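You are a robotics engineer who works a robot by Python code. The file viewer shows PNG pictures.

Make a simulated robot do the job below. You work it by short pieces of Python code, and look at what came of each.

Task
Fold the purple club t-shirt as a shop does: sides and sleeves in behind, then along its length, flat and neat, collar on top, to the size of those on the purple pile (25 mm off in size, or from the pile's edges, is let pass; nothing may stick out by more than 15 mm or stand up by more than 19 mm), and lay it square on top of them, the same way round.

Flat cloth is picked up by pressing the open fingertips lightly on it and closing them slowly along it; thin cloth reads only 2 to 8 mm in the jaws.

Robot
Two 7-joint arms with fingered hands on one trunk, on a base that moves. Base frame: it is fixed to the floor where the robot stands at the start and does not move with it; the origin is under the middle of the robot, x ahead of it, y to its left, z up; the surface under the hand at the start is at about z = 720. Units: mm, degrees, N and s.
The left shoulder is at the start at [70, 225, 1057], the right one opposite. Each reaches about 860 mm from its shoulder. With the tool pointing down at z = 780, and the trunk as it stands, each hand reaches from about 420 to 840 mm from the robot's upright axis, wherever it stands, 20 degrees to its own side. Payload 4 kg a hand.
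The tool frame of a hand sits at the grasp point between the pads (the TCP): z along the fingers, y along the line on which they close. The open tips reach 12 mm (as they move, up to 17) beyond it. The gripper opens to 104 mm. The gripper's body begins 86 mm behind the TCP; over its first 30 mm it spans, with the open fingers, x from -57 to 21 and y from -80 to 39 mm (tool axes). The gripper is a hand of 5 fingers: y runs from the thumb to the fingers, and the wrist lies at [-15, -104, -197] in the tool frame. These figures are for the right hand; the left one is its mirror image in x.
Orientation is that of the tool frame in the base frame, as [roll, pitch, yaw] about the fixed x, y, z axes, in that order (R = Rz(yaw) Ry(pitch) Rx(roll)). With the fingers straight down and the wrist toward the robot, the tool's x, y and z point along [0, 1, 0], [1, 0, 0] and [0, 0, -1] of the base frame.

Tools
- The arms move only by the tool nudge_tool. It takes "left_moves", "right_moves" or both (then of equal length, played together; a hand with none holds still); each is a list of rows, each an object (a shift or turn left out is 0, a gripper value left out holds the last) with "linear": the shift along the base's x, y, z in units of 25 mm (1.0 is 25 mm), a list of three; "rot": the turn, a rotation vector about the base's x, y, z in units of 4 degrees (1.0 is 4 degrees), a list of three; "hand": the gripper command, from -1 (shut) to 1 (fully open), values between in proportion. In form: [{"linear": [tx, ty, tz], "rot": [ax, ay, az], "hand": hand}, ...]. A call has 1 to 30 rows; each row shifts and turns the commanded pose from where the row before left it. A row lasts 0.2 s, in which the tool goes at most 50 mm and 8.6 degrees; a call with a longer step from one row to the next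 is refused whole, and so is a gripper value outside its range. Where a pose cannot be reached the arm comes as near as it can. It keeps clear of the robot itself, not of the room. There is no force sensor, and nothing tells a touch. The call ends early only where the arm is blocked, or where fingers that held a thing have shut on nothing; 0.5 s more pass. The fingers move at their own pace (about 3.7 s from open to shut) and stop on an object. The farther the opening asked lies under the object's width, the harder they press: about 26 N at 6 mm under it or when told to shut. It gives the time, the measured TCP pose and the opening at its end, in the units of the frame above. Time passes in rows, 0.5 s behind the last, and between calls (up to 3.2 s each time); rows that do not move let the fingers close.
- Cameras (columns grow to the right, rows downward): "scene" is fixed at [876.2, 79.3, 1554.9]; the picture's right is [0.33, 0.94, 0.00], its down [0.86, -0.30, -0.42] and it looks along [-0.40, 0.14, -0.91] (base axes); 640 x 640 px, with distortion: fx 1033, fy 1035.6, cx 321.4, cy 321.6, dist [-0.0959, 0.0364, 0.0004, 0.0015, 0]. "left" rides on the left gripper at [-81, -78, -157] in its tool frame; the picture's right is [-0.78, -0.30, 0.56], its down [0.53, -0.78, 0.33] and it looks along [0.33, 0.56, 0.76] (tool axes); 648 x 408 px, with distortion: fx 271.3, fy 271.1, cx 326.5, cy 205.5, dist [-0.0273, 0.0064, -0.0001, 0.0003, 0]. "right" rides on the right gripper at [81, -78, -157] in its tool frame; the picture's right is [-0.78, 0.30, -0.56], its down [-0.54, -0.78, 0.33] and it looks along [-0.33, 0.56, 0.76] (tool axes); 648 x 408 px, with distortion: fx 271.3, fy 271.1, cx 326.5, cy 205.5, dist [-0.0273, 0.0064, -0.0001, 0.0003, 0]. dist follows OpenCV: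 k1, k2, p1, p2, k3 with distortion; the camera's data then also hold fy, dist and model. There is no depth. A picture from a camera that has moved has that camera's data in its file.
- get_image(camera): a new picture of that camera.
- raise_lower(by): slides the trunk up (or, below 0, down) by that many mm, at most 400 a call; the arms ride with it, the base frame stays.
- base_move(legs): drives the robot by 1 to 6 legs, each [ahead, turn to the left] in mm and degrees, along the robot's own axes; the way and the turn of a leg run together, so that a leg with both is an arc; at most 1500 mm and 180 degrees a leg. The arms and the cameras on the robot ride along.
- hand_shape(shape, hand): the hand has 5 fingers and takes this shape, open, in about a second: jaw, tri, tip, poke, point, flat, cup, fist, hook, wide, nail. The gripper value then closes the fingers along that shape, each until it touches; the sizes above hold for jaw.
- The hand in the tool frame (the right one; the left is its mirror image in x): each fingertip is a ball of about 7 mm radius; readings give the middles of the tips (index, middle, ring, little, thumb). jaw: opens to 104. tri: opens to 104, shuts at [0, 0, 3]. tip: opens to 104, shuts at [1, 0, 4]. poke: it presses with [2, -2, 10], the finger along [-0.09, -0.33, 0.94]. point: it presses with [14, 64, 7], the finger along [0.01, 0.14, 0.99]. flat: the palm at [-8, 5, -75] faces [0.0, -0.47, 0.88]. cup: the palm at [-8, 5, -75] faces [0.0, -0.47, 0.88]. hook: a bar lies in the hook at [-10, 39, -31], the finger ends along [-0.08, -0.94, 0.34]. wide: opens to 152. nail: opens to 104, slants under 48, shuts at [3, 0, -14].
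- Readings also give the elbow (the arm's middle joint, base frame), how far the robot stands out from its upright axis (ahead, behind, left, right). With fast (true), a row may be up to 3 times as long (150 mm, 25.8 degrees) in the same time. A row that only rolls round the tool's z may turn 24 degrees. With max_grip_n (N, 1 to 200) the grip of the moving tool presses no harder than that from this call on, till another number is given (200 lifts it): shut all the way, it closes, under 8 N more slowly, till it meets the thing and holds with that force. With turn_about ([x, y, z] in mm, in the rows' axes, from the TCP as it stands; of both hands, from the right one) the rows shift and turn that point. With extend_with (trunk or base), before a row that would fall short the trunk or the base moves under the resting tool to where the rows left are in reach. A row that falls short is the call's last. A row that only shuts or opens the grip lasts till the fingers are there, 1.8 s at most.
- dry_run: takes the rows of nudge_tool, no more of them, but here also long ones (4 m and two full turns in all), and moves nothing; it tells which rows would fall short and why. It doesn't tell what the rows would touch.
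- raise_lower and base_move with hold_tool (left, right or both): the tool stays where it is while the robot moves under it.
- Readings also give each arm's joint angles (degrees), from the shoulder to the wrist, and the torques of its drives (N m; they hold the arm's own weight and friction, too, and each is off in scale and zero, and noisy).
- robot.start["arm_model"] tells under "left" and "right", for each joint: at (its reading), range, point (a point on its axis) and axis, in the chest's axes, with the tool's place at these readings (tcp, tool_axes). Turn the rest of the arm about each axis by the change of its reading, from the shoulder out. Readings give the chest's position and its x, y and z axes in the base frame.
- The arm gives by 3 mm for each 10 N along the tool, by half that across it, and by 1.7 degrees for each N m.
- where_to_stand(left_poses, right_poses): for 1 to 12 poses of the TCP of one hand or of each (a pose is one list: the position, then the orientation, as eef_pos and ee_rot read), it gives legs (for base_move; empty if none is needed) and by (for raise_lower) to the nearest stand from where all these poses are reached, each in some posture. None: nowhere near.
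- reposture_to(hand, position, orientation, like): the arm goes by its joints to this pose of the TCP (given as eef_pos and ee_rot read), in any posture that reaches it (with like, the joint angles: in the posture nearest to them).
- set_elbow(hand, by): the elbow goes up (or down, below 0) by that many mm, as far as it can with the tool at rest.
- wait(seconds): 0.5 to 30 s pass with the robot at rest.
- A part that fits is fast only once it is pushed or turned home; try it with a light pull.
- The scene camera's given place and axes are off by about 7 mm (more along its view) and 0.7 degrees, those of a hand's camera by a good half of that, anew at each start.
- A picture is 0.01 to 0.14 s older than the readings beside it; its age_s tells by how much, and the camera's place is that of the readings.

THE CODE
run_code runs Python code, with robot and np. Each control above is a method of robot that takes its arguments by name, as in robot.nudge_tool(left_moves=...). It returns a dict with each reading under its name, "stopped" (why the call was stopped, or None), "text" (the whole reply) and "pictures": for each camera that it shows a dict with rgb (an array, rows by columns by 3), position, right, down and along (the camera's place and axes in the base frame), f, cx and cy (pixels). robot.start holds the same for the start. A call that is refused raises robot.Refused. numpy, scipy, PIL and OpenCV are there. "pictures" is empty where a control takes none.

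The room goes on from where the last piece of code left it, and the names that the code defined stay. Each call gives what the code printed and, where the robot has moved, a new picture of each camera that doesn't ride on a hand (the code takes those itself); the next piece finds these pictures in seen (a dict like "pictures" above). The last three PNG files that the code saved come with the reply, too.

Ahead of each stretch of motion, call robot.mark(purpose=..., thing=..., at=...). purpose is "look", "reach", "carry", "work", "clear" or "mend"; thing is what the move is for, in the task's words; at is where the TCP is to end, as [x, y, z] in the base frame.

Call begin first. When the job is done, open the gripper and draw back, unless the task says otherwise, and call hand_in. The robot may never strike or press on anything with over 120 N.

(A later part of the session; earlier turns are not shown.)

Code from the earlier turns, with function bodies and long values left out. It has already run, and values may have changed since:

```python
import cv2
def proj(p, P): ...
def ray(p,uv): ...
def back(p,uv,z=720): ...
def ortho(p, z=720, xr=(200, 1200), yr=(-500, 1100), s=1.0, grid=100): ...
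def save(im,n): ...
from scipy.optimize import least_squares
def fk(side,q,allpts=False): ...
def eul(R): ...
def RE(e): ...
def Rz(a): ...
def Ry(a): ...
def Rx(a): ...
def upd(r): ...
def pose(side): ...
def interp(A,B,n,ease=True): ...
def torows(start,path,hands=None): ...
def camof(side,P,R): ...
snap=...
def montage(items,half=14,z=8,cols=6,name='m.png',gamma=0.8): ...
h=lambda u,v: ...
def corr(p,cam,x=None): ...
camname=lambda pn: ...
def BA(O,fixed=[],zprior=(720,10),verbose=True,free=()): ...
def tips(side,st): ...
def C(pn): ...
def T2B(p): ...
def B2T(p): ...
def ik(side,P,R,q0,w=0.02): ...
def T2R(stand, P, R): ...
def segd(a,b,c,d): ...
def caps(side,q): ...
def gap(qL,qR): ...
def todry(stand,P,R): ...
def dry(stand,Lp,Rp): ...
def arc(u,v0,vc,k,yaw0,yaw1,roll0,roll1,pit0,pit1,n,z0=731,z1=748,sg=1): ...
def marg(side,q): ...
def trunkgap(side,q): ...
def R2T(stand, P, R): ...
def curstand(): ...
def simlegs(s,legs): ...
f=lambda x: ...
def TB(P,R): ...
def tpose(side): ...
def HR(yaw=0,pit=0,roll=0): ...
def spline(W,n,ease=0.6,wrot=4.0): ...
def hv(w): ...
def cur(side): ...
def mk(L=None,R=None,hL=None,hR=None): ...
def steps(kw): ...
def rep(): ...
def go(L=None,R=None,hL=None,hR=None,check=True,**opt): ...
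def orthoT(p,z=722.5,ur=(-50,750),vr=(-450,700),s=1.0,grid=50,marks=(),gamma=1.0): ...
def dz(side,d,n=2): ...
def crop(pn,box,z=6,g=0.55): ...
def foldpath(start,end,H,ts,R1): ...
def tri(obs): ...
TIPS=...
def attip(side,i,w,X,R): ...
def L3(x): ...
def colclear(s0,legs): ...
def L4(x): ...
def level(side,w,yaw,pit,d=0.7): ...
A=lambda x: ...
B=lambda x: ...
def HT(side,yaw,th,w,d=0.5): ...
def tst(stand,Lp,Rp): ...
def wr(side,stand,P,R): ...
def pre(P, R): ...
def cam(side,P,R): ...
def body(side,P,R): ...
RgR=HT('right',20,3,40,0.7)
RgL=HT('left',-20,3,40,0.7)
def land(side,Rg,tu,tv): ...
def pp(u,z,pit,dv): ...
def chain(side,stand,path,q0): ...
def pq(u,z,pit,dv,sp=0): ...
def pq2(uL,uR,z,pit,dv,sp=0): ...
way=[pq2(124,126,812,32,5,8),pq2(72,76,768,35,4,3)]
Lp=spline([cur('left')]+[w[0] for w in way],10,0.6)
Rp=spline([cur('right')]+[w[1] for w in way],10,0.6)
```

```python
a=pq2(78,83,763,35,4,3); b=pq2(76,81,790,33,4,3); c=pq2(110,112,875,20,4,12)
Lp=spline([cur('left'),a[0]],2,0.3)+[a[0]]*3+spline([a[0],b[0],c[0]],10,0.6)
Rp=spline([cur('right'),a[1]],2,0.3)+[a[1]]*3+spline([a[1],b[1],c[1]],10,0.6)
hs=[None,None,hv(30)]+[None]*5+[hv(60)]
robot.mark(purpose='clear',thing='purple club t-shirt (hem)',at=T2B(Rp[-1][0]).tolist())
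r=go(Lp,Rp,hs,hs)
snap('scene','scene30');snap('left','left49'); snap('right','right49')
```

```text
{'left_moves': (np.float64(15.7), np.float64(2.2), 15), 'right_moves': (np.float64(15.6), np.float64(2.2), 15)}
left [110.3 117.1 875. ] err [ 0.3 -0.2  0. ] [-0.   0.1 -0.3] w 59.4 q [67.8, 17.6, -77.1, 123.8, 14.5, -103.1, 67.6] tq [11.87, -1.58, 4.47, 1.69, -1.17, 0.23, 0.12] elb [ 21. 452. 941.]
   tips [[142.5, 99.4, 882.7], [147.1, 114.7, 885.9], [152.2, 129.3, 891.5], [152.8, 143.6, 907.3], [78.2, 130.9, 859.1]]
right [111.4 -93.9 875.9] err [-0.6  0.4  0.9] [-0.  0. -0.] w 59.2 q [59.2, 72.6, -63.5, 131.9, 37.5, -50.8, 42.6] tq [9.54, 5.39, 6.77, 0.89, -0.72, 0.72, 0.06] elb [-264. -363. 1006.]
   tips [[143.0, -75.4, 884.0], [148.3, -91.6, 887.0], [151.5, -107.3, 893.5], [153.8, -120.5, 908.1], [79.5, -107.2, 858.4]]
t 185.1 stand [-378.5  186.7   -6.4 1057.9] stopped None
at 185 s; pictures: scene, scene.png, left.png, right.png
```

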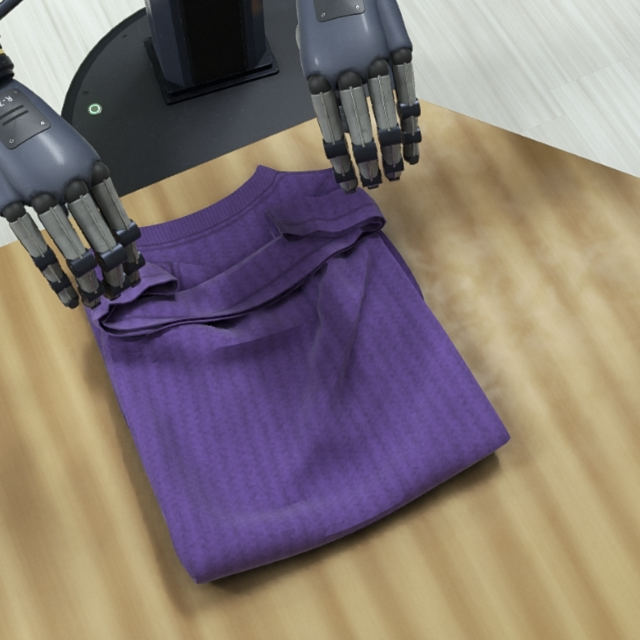

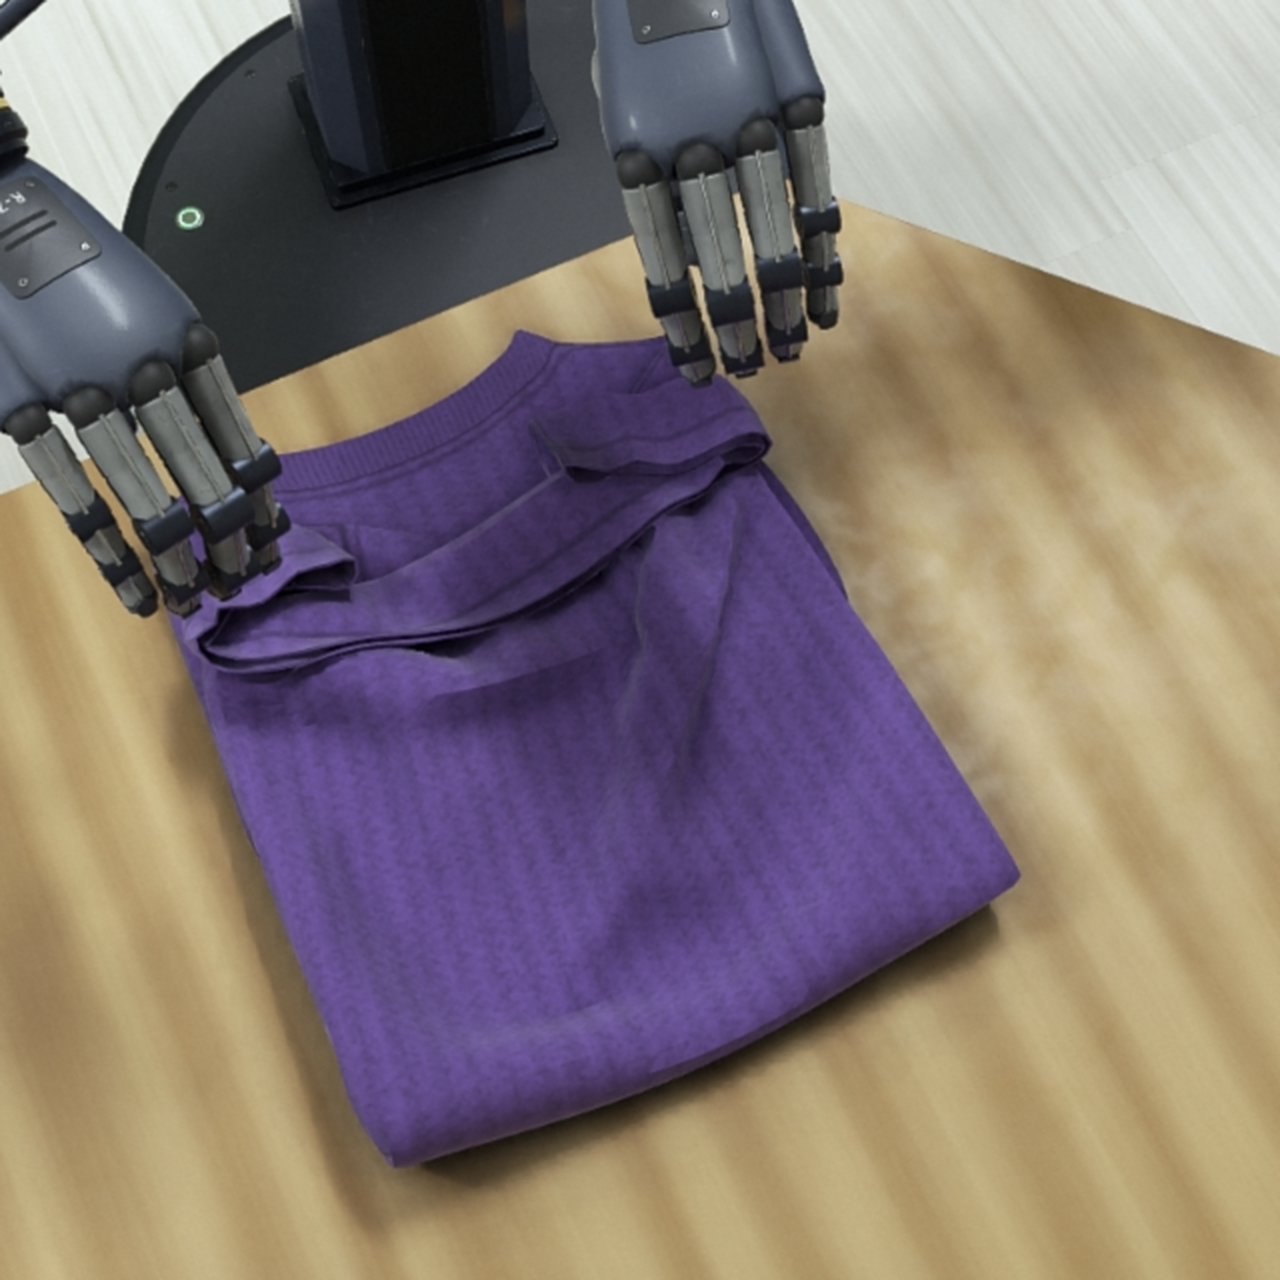

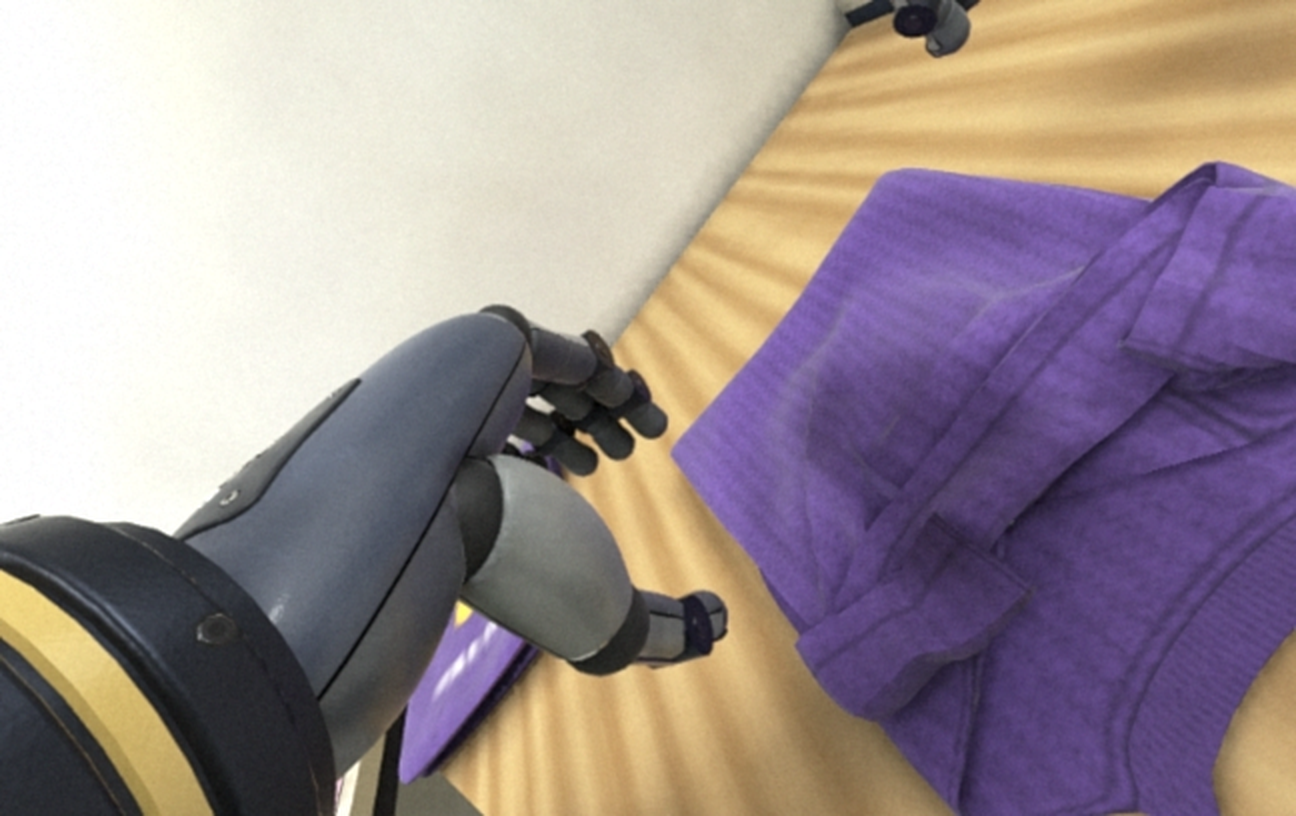

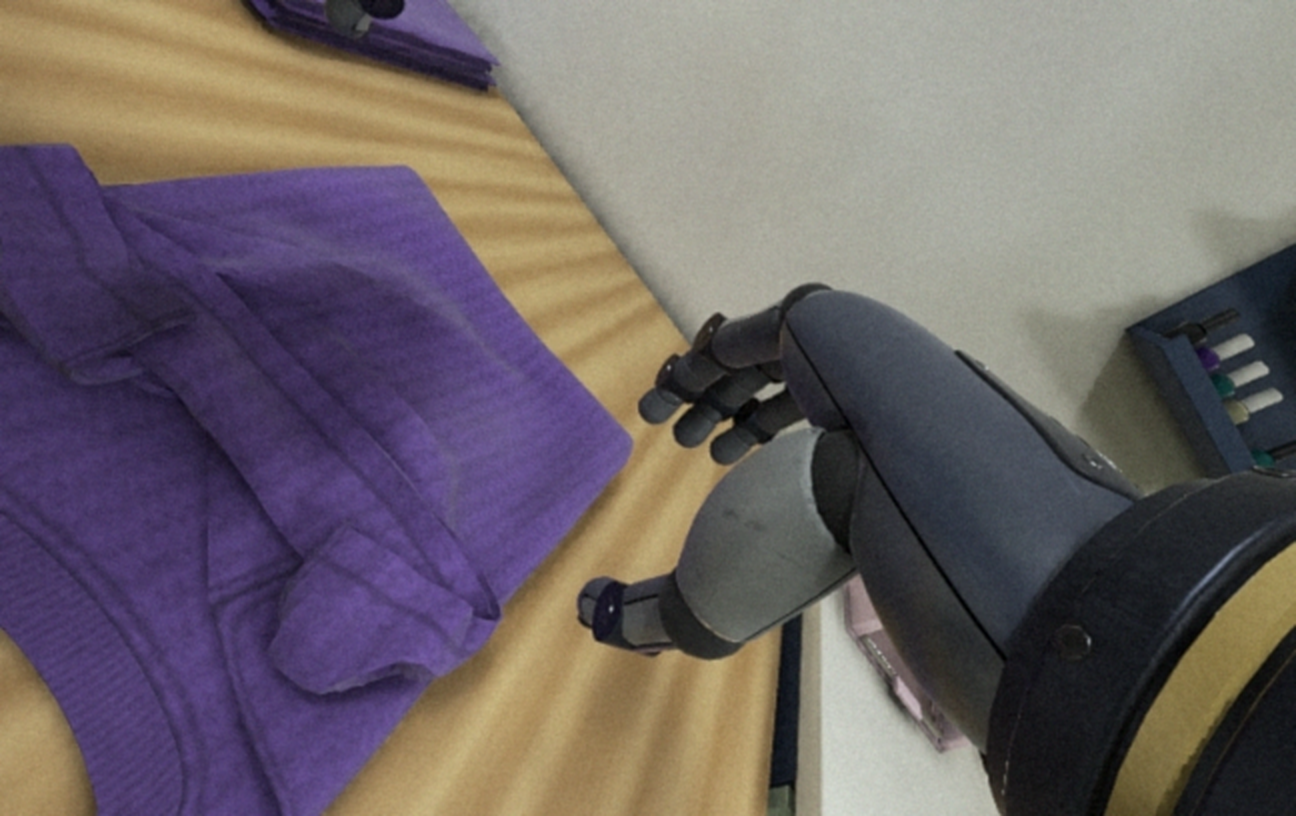

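```python
import matplotlib
def sweep(names,ur,vr,zs,s=1.0,win=17,sig=4):
    cams=[C(n) for n in names]
    us=np.arange(ur[1],ur[0],-1/s); vs=np.arange(vr[1],vr[0],-1/s); U,V=np.meshgrid(us,vs,indexing='ij')
    G=[cv2.cvtColor(c['rgb'],cv2.COLOR_RGB2GRAY).astype(np.float32) for c in cams]
    G=[np.log(cv2.GaussianBlur(g,(0,0),0.6)+5) for g in G]
    vol=[]
    for z in zs:
        ims=[];ms=[]
        for c,g in zip(cams,G):
            uv=proj(c,T2B(np.stack([U,V,np.full_like(U,z)],-1))).astype(np.float32)
            im=cv2.remap(g,uv[...,0],uv[...,1],cv2.INTER_LINEAR); H,W=g.shape
            ms.append((uv[...,0]>1)&(uv[...,0]<W-2)&(uv[...,1]>1)&(uv[...,1]<H-2))
            im=cv2.GaussianBlur(im,(0,0),1.0*s); ims.append(im-cv2.GaussianBlur(im,(0,0),sig*s))
        sc=np.zeros(U.shape,np.float32); n=np.zeros(U.shape,np.float32); bl=lambda a:cv2.GaussianBlur(a,(0,0),win*s/2.5)
        for i in range(len(ims)):
            for j in range(i):
                m=(ms[i]&ms[j]); sc+=m*bl(ims[i]*ims[j])/np.sqrt(bl(ims[i]**2)*bl(ims[j]**2)+1e-10); n+=m
        vol.append(sc/np.maximum(n,1))
    vol=np.array(vol); k=vol.argmax(0); return us,vs,np.array(zs)[k],vol.max(0)
def showh(us,vs,Z,Q,lo,hi,thr=0.3,z=2,step=30):
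    im=cv2.applyColorMap(np.clip((Z-lo)/(hi-lo)*255,0,255).astype(np.uint8),cv2.COLORMAP_JET)[...,::-1].copy(); im[Q<thr]=0
    im=cv2.resize(im,None,fx=z,fy=z,interpolation=cv2.INTER_NEAREST)
    for i in range(step//2,len(us),step):
        for j in range(step//2,len(vs),step):
            if Q[i,j]>=thr: cv2.putText(im,str(int(round(Z[i,j]))),(j*z-14,i*z+4),0,0.42,(0,0,0) if lo+0.25*(hi-lo)<Z[i,j]<lo+0.85*(hi-lo) else (255,255,255),1)
    for i in range(0,len(us),step*2): cv2.putText(im,str(int(us[i])),(0,i*z+10),0,0.42,(255,0,255),1)
    for j in range(step*2,len(vs),step*2): cv2.putText(im,str(int(vs[j])),(j*z,10),0,0.42,(255,0,255),1)
    return im
us,vs,Z,Q=sweep(['scene30','left49','right49'],(-10,380),(-160,200),np.arange(718,780,1.0))
save(np.hstack([showh(us,vs,Z,Q,720,770),orthoT(C('scene30'),740,(-10,380),(-160,200),2,gamma=0.65,grid=20)]),'a.png')
print(tri([('scene30',h(1019,876)),('left49',h(672,455)),('right49',h(410,167))]),tri([('scene30',h(392,1163)),('left49',h(885,173)),('right49',h(633,441))]))
```

```text
Traceback (most recent call last):
  File "code101", line 1, in <module>
    import matplotlib
ModuleNotFoundError: No module named 'matplotlib'
at 185 s; pictures: none, as the robot has not moved
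```

```python
def sweep(names,ur,vr,zs,s=1.0,win=17,sig=4):
    cams=[C(n) for n in names]
    us=np.arange(ur[1],ur[0],-1/s); vs=np.arange(vr[1],vr[0],-1/s); U,V=np.meshgrid(us,vs,indexing='ij')
    G=[cv2.cvtColor(c['rgb'],cv2.COLOR_RGB2GRAY).astype(np.float32) for c in cams]
    G=[np.log(cv2.GaussianBlur(g,(0,0),0.6)+5) for g in G]
    vol=[]
    for z in zs:
        ims=[];ms=[]
        for c,g in zip(cams,G):
            uv=proj(c,T2B(np.stack([U,V,np.full_like(U,z)],-1))).astype(np.float32)
            im=cv2.remap(g,uv[...,0],uv[...,1],cv2.INTER_LINEAR); H,W=g.shape
            ms.append((uv[...,0]>1)&(uv[...,0]<W-2)&(uv[...,1]>1)&(uv[...,1]<H-2))
            im=cv2.GaussianBlur(im,(0,0),1.0*s); ims.append(im-cv2.GaussianBlur(im,(0,0),sig*s))
        sc=np.zeros(U.shape,np.float32); n=np.zeros(U.shape,np.float32); bl=lambda a:cv2.GaussianBlur(a,(0,0),win*s/2.5)
        for i in range(len(ims)):
            for j in range(i):
                m=(ms[i]&ms[j]); sc+=m*bl(ims[i]*ims[j])/np.sqrt(bl(ims[i]**2)*bl(ims[j]**2)+1e-10); n+=m
        vol.append(sc/np.maximum(n,1))
    vol=np.array(vol); k=vol.argmax(0); return us,vs,np.array(zs)[k],vol.max(0)
def showh(us,vs,Z,Q,lo,hi,thr=0.3,z=2,step=30):
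    im=cv2.applyColorMap(np.clip((Z-lo)/(hi-lo)*255,0,255).astype(np.uint8),cv2.COLORMAP_JET)[...,::-1].copy(); im[Q<thr]=0
    im=cv2.resize(im,None,fx=z,fy=z,interpolation=cv2.INTER_NEAREST)
    for i in range(step//2,len(us),step):
        for j in range(step//2,len(vs),step):
            if Q[i,j]>=thr: cv2.putText(im,str(int(round(Z[i,j]))),(j*z-14,i*z+4),0,0.42,(0,0,0) if lo+0.25*(hi-lo)<Z[i,j]<lo+0.85*(hi-lo) else (255,255,255),1)
    for i in range(0,len(us),step*2): cv2.putText(im,str(int(us[i])),(0,i*z+10),0,0.42,(255,0,255),1)
    for j in range(step*2,len(vs),step*2): cv2.putText(im,str(int(vs[j])),(j*z,10),0,0.42,(255,0,255),1)
    return im
us,vs,Z,Q=sweep(['scene30','left49','right49'],(-10,380),(-160,200),np.arange(718,780,1.0))
save(np.hstack([showh(us,vs,Z,Q,720,770),orthoT(C('scene30'),740,(-10,380),(-160,200),2,gamma=0.65,grid=20)]),'a.png')
print(tri([('scene30',h(1019,876)),('left49',h(672,455)),('right49',h(410,167))]),tri([('scene30',h(392,1163)),('left49',h(885,173)),('right49',h(633,441))]))
```

```text
(array([335.8, 150.4, 749. ]), [1.0, 1.3, 1.8]) (array([ 331.2, -120.4,  757.6]), [0.2, 0.6, 0.7])
at 185 s; pictures: a.png
```

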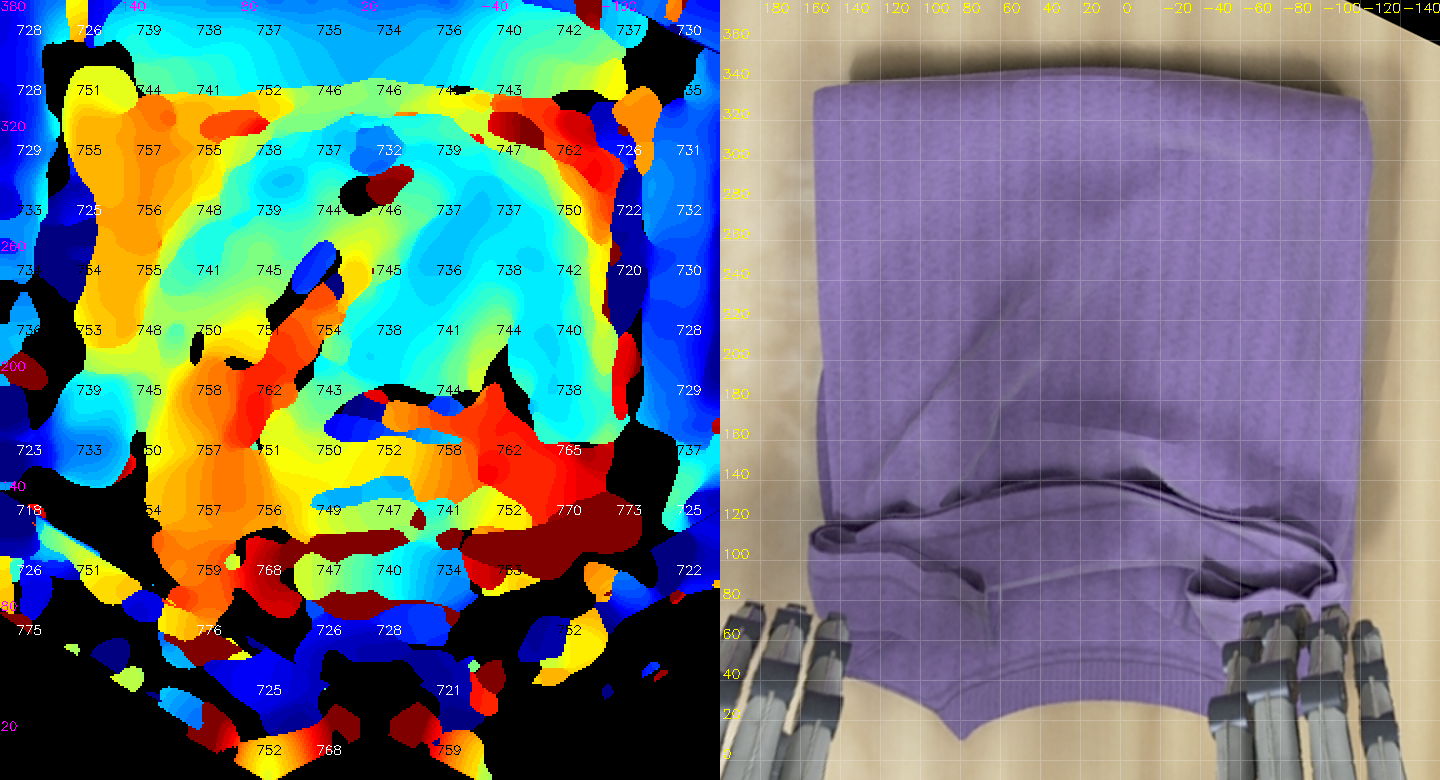

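```python
W=56
FR=HT('right',9,0,W,-10.5); FL=HT('left',-9,0,W,-10.5)
gR=attip('right',4,W,[291,-92,738.0],FR); gL=attip('left',4,W,[295,122,738.0],FL)
for s,g in(('right',gR),('left',gL)): print(s,g[0].round(1),(g[0]+TIPS[s](W)@g[1].T).round(1).tolist(),wr(s,curstand(),*g))
print(np.linalg.norm(body('left',*gL)-body('right',*gR)))
up=lambda g,d:(g[0]+np.array(d,float),g[1])
Lp=spline([cur('left'),(np.array([255,118,850.]),HR(-13,2,0)),up(gL,[0,0,52])],13,0.6)
Rp=spline([cur('right'),(np.array([252,-90,850.]),HR(13,2,0)),up(gR,[0,0,52])],13,0.6)
print([round(np.linalg.norm(body('left',*a)-body('right',*b))) for a,b in zip(Lp,Rp)])
hangL=(np.array([230,121,1105.]),Ry(-20)@HR(-9)); hangR=(np.array([230,-91,1105.]),Ry(-20)@HR(9))
print(robot.dry_run(**mk(Lp+[gL,up(gL,[-40,0,0]),up(gL,[-60,0,180]),hangL],Rp+[gR,up(gR,[-40,0,0]),up(gR,[-60,0,180]),hangR]))['text'][:400])
```

```text
right [326.6 -86.4 736.3] [[359.5, -75.3, 727.5], [362.1, -92.0, 727.8], [365.1, -107.9, 731.4], [371.2, -122.6, 744.3], [291.0, -92.0, 738.0]] (np.float64(602.0), array([ 661., -227., -113.]))
left [330.6 116.4 736.2] [[363.5, 105.3, 727.5], [366.1, 122.0, 727.6], [369.1, 137.9, 731.3], [375.3, 152.6, 744.1], [295.0, 122.0, 738.0]] (np.float64(611.0), array([ 637.,   28., -113.]))
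48.34677357416673
[93, 91, 88, 85, 82, 79, 77, 72, 66, 60, 55, 51, 48]
every row is in reach
left fingertips at the last pose, as now bent (base frame): [[620.0, 263.0, 1114.0], [620.0, 280.0, 1114.0], [621.0, 296.0, 1119.0], [618.0, 312.0, 1132.0], [549.0, 273.0, 1089.0]]
right fingertips at the last pose, as now bent (base frame): [[642.0, 76.0, 1114.0], [646.0, 60.0, 1115.0], [650.0, 43.0, 1120.0], [651.0, 29.0, 1132.0], [575.0, 50.0, 1090.0]]
at 185 s; pictures: scene
```

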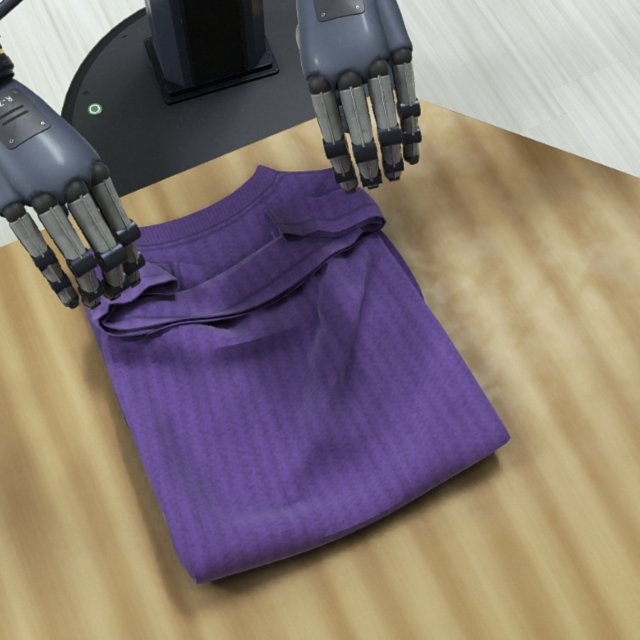

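```python
def FRot(side,yaw,w,d):
    T=TIPS[side](w); M=lambda a: Ry(-a)@HR(yaw)
    a=least_squares(lambda a:[(M(a[0])@T[0])[2]-(M(a[0])@T[4])[2]-d],[0.]).x[0]; return M(a),a
FR,aR=FRot('right',11,W,-10.2); FL,aL=FRot('left',-11,W,-10.2); print(aR,aL)
gR=attip('right',4,W,[291,-93,738.0],FR); gL=attip('left',4,W,[295,123,738.0],FL)
for s,g in(('right',gR),('left',gL)): print(s,g[0].round(1),(g[0]+TIPS[s](W)@g[1].T).round(1).tolist(),wr(s,curstand(),*g))
Lp=spline([cur('left'),(np.array([255,118,850.]),HR(-14,2,0)),up(gL,[0,0,46])],13,0.6)
Rp=spline([cur('right'),(np.array([252,-90,850.]),HR(14,2,0)),up(gR,[0,0,46])],13,0.6)
print([round(np.linalg.norm(body('left',*a)-body('right',*b))) for a,b in zip(Lp,Rp)])
robot.mark(purpose='reach',thing='purple club t-shirt (the fold)',at=T2B(gR[0]).tolist())
r=go(Lp,Rp,hv(W),hv(W))
snap('scene','scene31');snap('left','left50'); snap('right','right50')
```

```text
-7.548668807968108 -7.716098785815677
right [326.4 -86.1 736.3] [[358.8, -73.8, 727.8], [362.1, -90.3, 727.7], [365.6, -106.3, 730.8], [372.2, -121.1, 743.4], [291.0, -93.0, 738.0]] (np.float64(604.0), array([ 663., -235., -113.]))
left [330.4 116.1 736.2] [[362.8, 103.8, 727.8], [366.0, 120.3, 727.5], [369.6, 136.3, 730.7], [376.3, 151.1, 743.1], [295.0, 123.0, 738.0]] (np.float64(609.0), array([ 637.,   36., -113.]))
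[94, 92, 89, 87, 84, 82, 80, 77, 73, 70, 67, 64, 63]
{'left_moves': (np.float64(24.2), np.float64(3.8), 13), 'right_moves': (np.float64(23.6), np.float64(3.9), 13)}
left [330.4 116.2 782.7] err [-0.1  0.1  0.5] [-0.   0.  -0.1] w 55.4 q [72.4, 1.7, -62.5, 47.4, 42.8, -71.7, 36.8] tq [17.29, -1.06, 2.9, 3.56, -0.54, 0.53, 0.12] elb [ 30. 361. 967.]
   tips [[361.9, 103.8, 774.0], [366.2, 120.6, 773.9], [369.9, 136.4, 776.4], [376.3, 151.3, 788.8], [296.1, 122.9, 784.0]]
right [327.  -85.1 782.5] err [0.5 1.  0.2] [-0.2 -0.1  0.1] w 56.1 q [75.3, 24.2, -69.7, 50.6, 68.3, -62.5, 7.3] tq [20.62, 1.59, 5.35, 2.13, 0.01, 0.62, 0.03] elb [ -47. -194.  987.]
   tips [[359.0, -73.2, 774.1], [362.7, -89.6, 773.5], [366.8, -105.6, 776.9], [372.1, -119.6, 788.9], [291.4, -91.3, 783.8]]
t 188.3 stand [-378.5  186.7   -6.4 1058.2] stopped None
at 188 s; pictures: scene, scene.png, left.png, right.png
```

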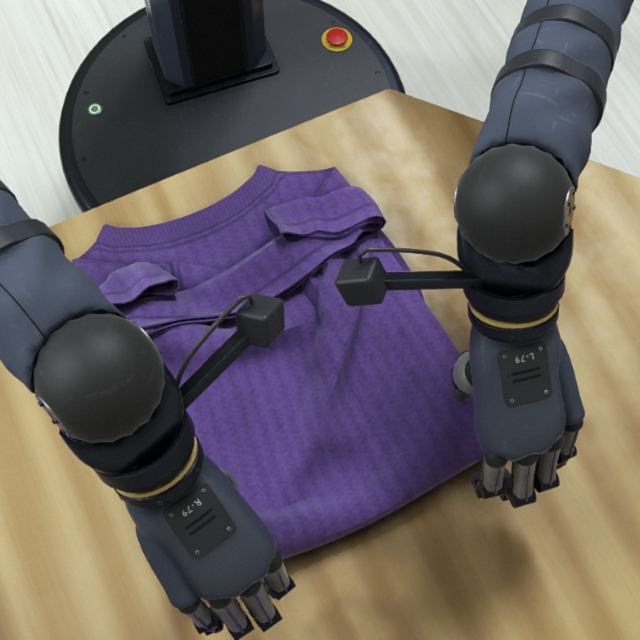

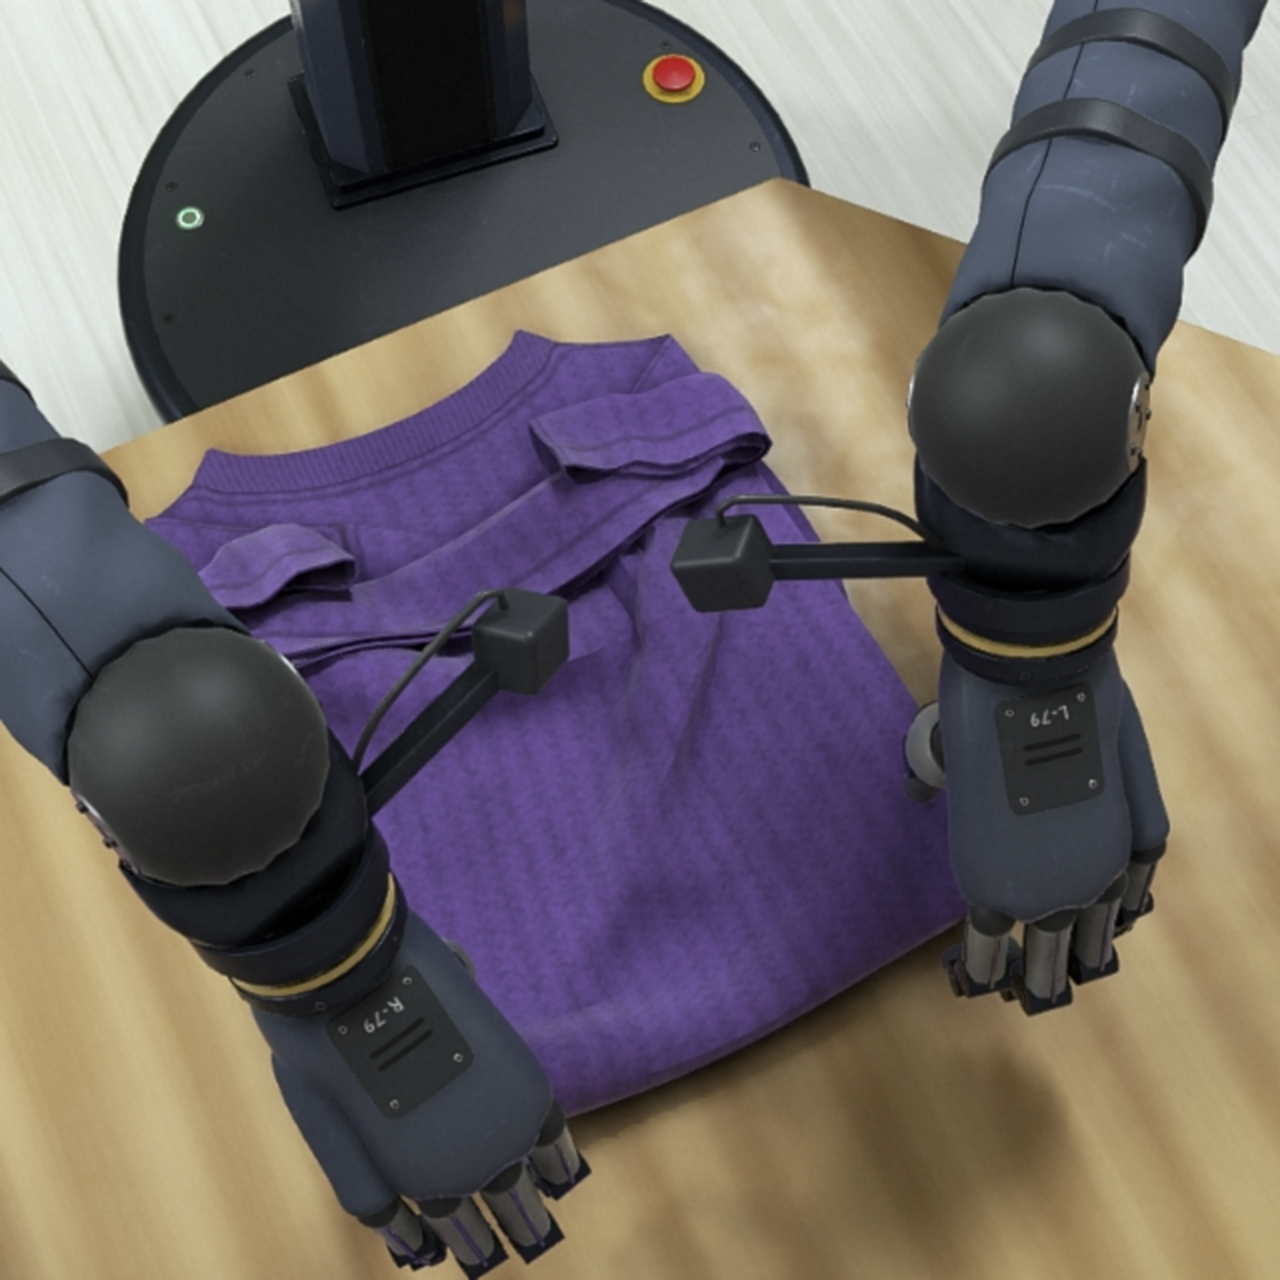

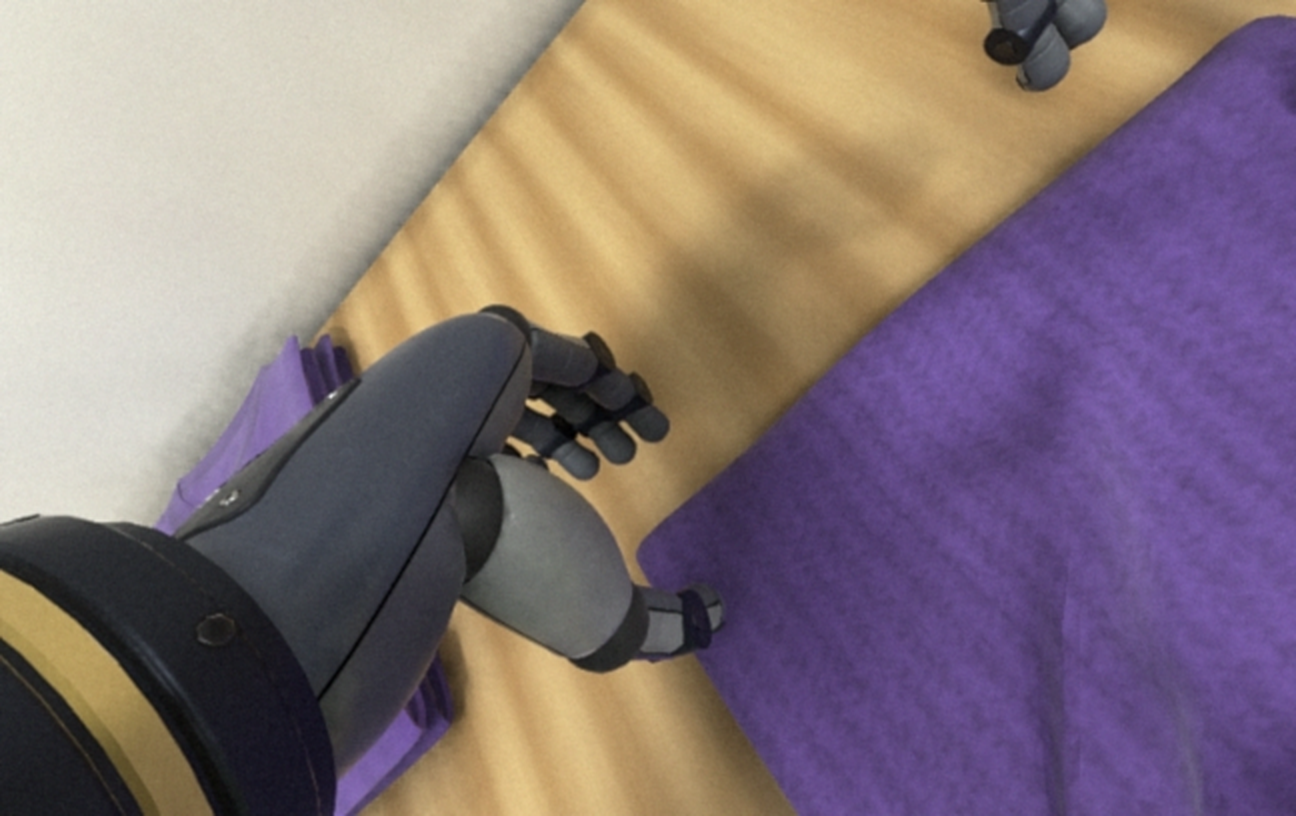

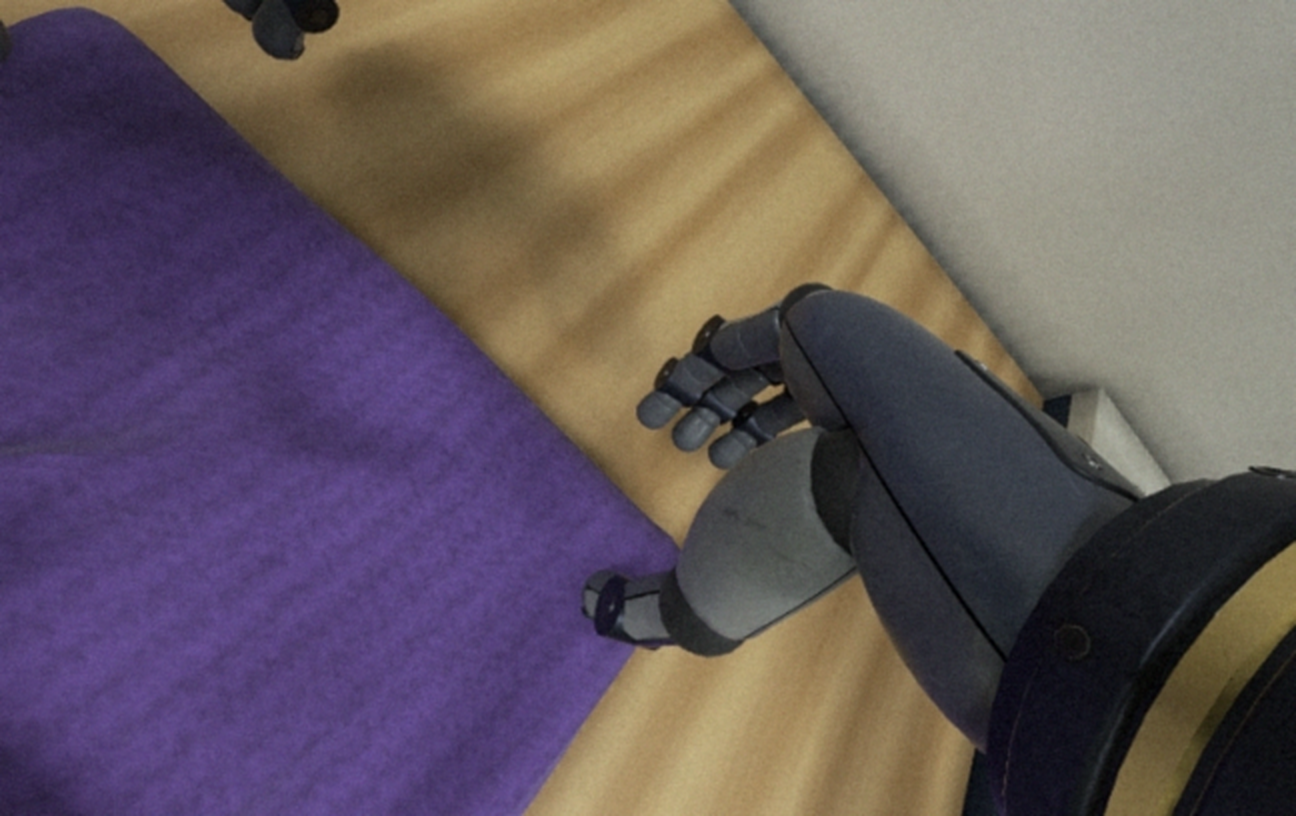

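```python
r=go(spline([cur('left'),gL],6,0.8),spline([cur('right'),gR],6,0.8))
snap('scene','scene32');snap('left','left51'); snap('right','right51')
```

```text
{'left_moves': (np.float64(10.7), np.float64(0.0), 6), 'right_moves': (np.float64(10.7), np.float64(0.0), 6)}
left [330.1 116.1 736.7] err [-0.3 -0.1  0.5] [ 0.1  0.  -0.1] w 55.5 q [69.6, 0.8, -65.1, 43.8, 42.5, -66.0, 37.0] tq [16.98, -2.08, 2.58, 3.48, -0.39, 0.47, 0.09] elb [ 25. 356. 950.]
   tips [[361.7, 103.7, 728.0], [366.0, 120.5, 727.9], [369.7, 136.2, 730.5], [376.1, 151.1, 742.8], [294.8, 123.2, 738.7]]
right [326.2 -85.6 736.9] err [-0.2  0.5  0.6] [ 0.1 -0.1  0.1] w 56.1 q [71.4, 22.8, -69.4, 47.4, 67.4, -58.1, 5.5] tq [21.29, 0.78, 4.81, 2.44, -0.07, 0.58, -0.01] elb [ -49. -186.  965.]
   tips [[358.2, -73.7, 728.6], [362.0, -90.1, 727.9], [366.1, -106.1, 731.3], [371.3, -120.1, 743.2], [290.7, -91.8, 738.1]]
t 190.0 stand [-378.5  186.7   -6.4 1057.5] stopped None
at 190 s; pictures: scene, scene.png, left.png, right.png
```

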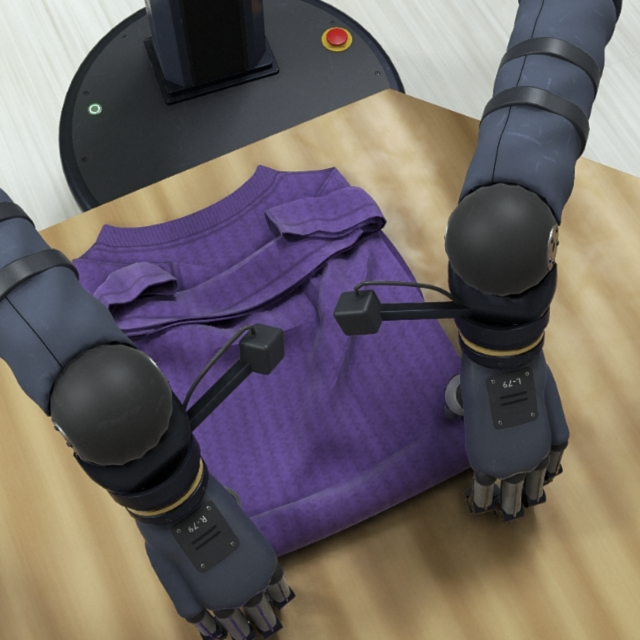

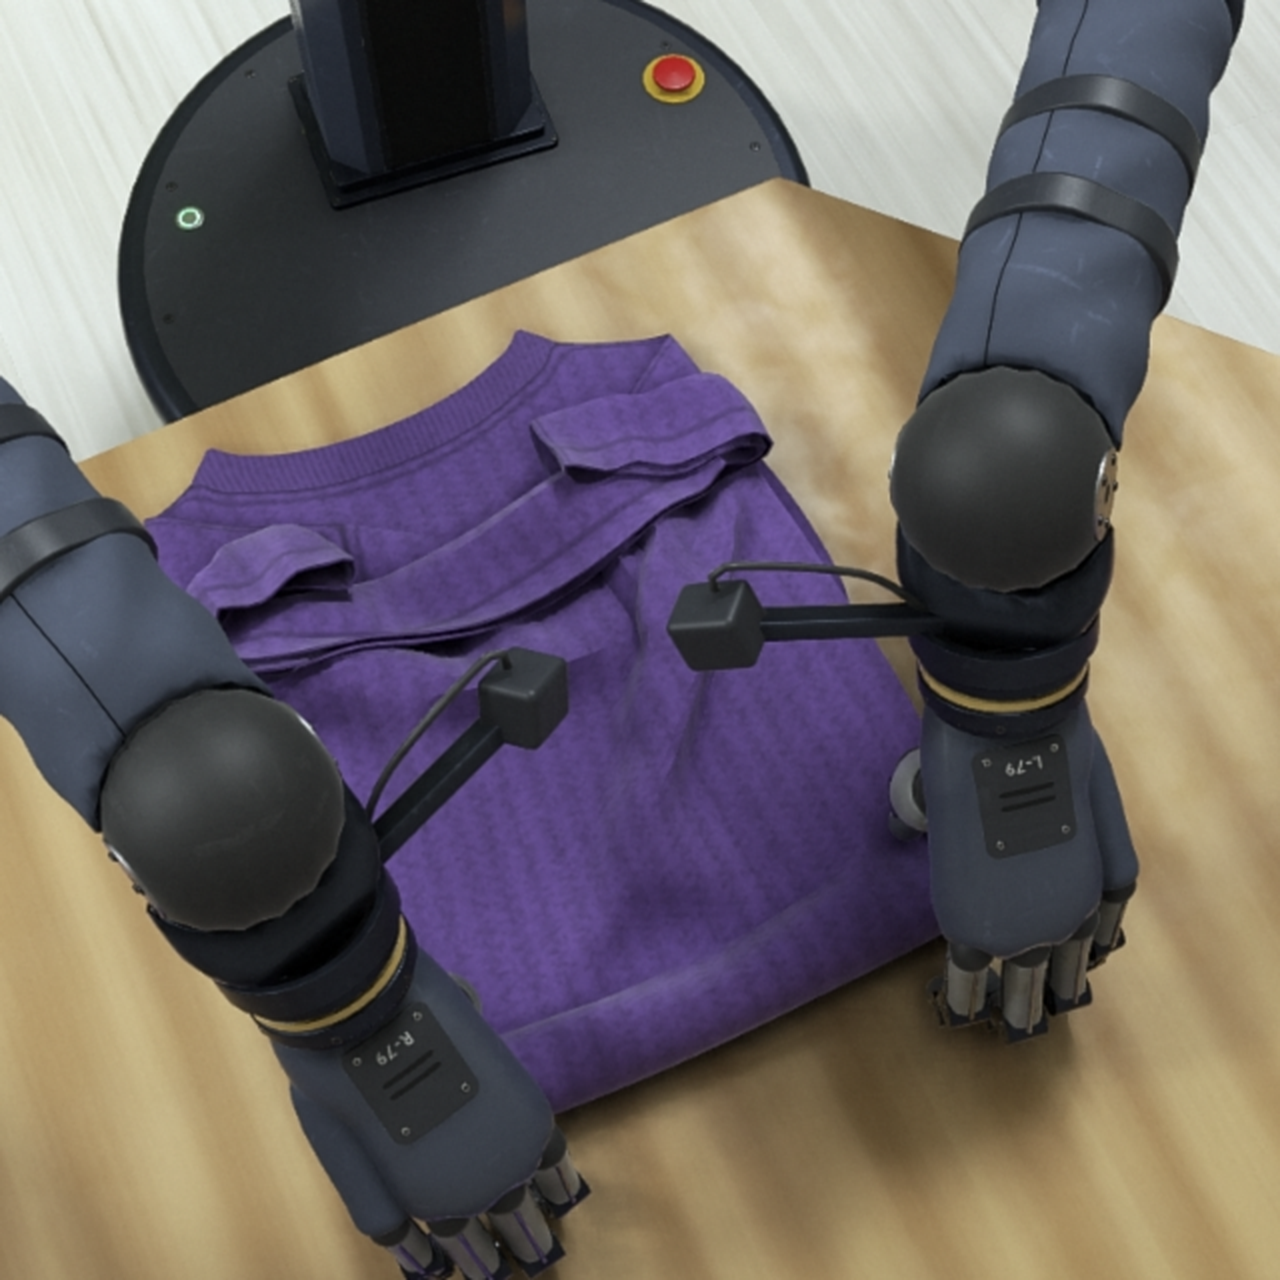

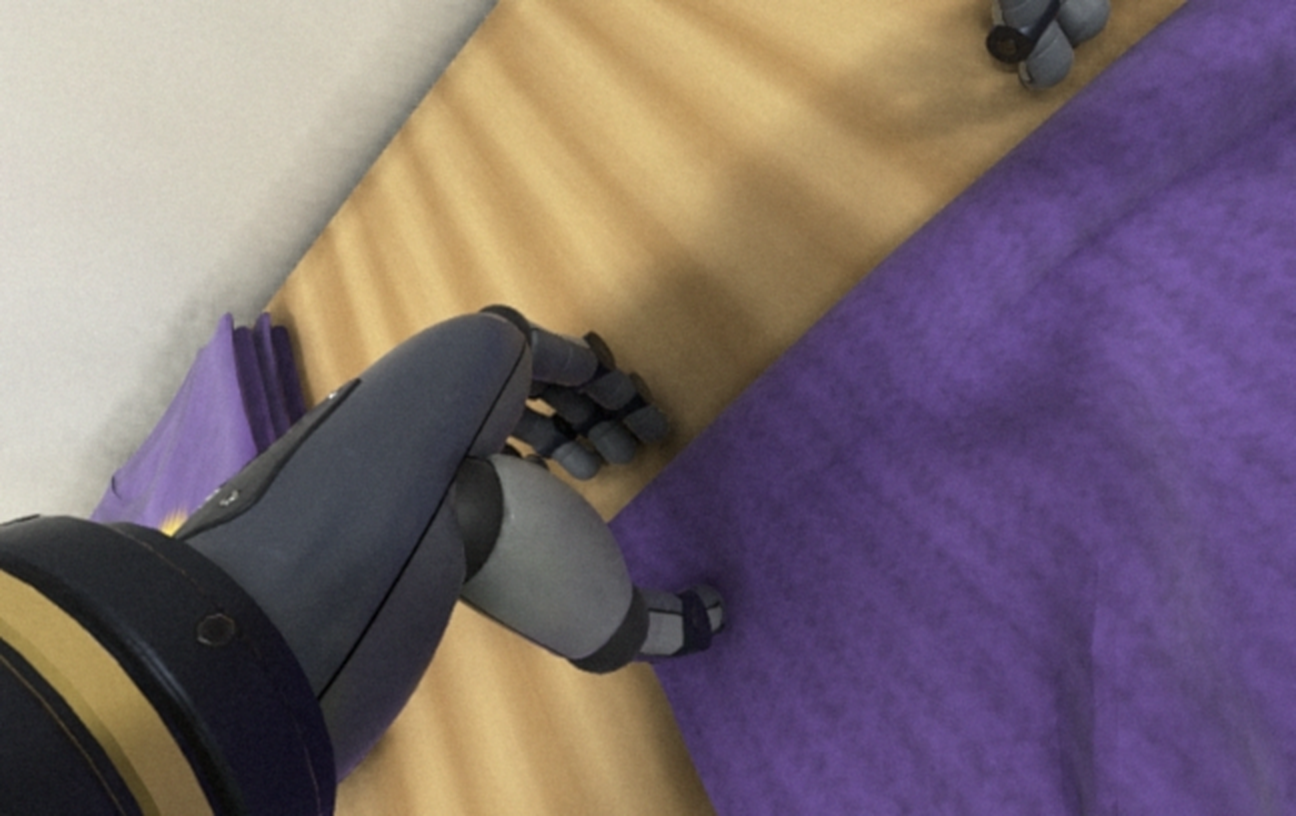

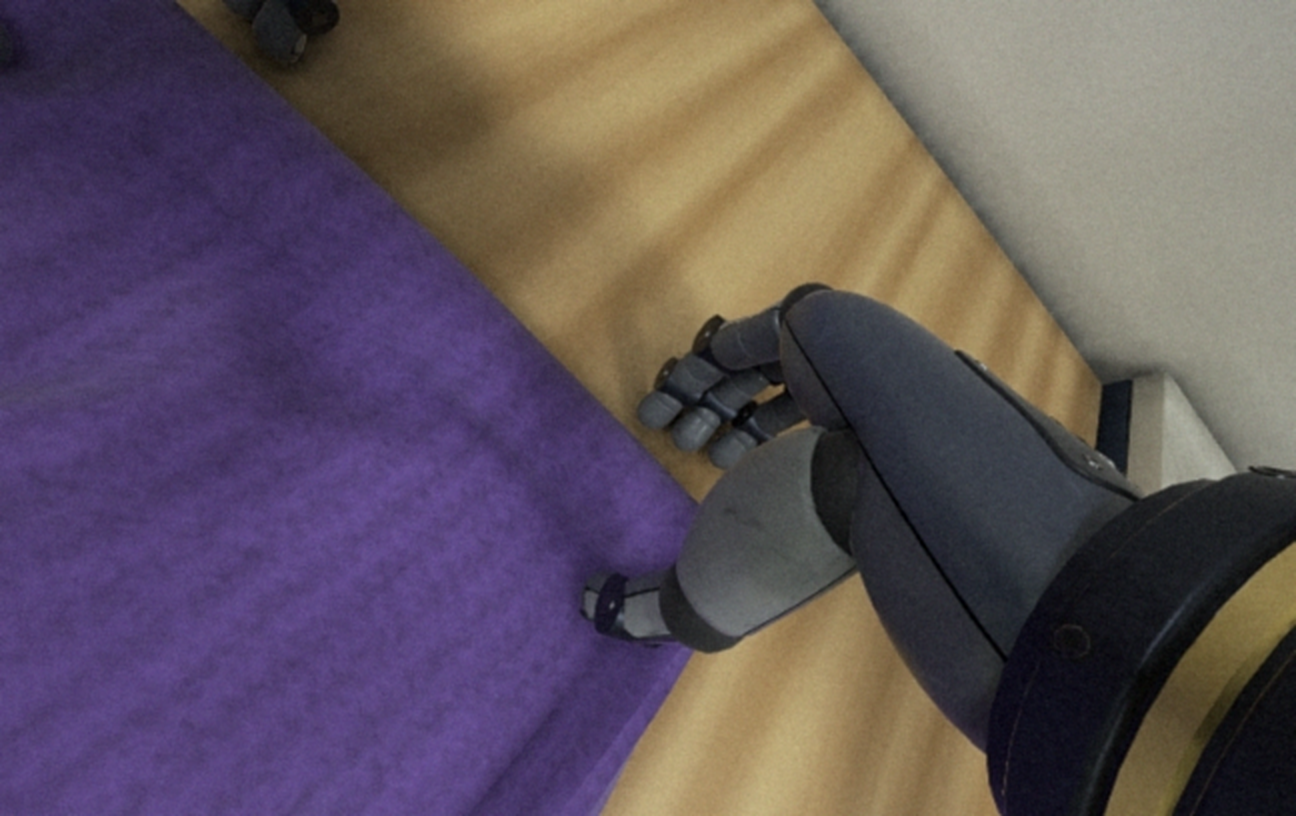

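```python
ws=list(range(52,-1,-4))
def clos(side,yaw,a0,X):
    out=[]
    for k,w in enumerate(ws):
        a=a0-5*min(1,(k+1)/7)
        out.append(attip(side,4,w,[X[0],X[1],736.8],Ry(-a)@HR(yaw)))
    return out
Lp=clos('left',-11,aL,[295,123]); Rp=clos('right',11,aR,[291,-93])
print([ (p[0]+p[1]@TIPS['right'](w)[1]).round(1)[[0,2]].tolist() for p,w in zip(Rp,ws)])
Lp+= [Lp[-1]]*3; Rp+=[Rp[-1]]*3; hs=[hv(w) for w in ws]+[-1]*3
robot.mark(purpose='work',thing='purple club t-shirt (pinch the fold)',at=T2B(Rp[-1][0]).tolist())
r=go(Lp,Rp,hs,hs)
snap('scene','scene33');snap('left','left52'); snap('right','right52')
```

```text
[[358.1, 726.2], [354.0, 725.9], [350.0, 725.8], [346.0, 725.8], [342.0, 725.9], [338.0, 726.0], [334.1, 726.3], [330.2, 727.1], [326.4, 728.0], [322.6, 728.8], [318.7, 729.7], [314.9, 730.6], [311.1, 731.4], [307.2, 732.3]]
{'left_moves': (np.float64(2.4), np.float64(0.7), 17), 'right_moves': (np.float64(2.4), np.float64(0.7), 17)}
left [303.3 121.9 738.3] err [0.  0.4 0.3] [ 0.   0.  -0.2] w 10.8 q [68.4, 3.3, -63.8, 49.8, 44.9, -72.4, 37.8] tq [16.46, -1.45, 2.65, 2.84, -0.39, 0.19, 0.01] elb [ 24. 371. 944.]
   tips [[314.9, 113.1, 732.0], [317.4, 131.6, 730.4], [316.7, 147.4, 734.5], [323.5, 161.9, 745.9], [299.1, 120.0, 739.6]]
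right [299.5 -90.9 738.6] err [0.2 0.6 0.6] [ 0. -0.  0.] w 9.8 q [71.3, 25.3, -69.3, 51.7, 68.6, -64.1, 7.1] tq [20.57, 0.63, 4.85, 1.78, -0.13, 0.34, 0.01] elb [ -56. -200.  966.]
   tips [[308.6, -80.8, 732.1], [312.9, -98.5, 732.0], [314.1, -116.9, 734.8], [319.0, -130.9, 748.3], [291.7, -89.3, 739.0]]
t 194.0 stand [-378.5  186.7   -6.4 1057.5] stopped None
at 194 s; pictures: scene, scene.png, left.png, right.png
```

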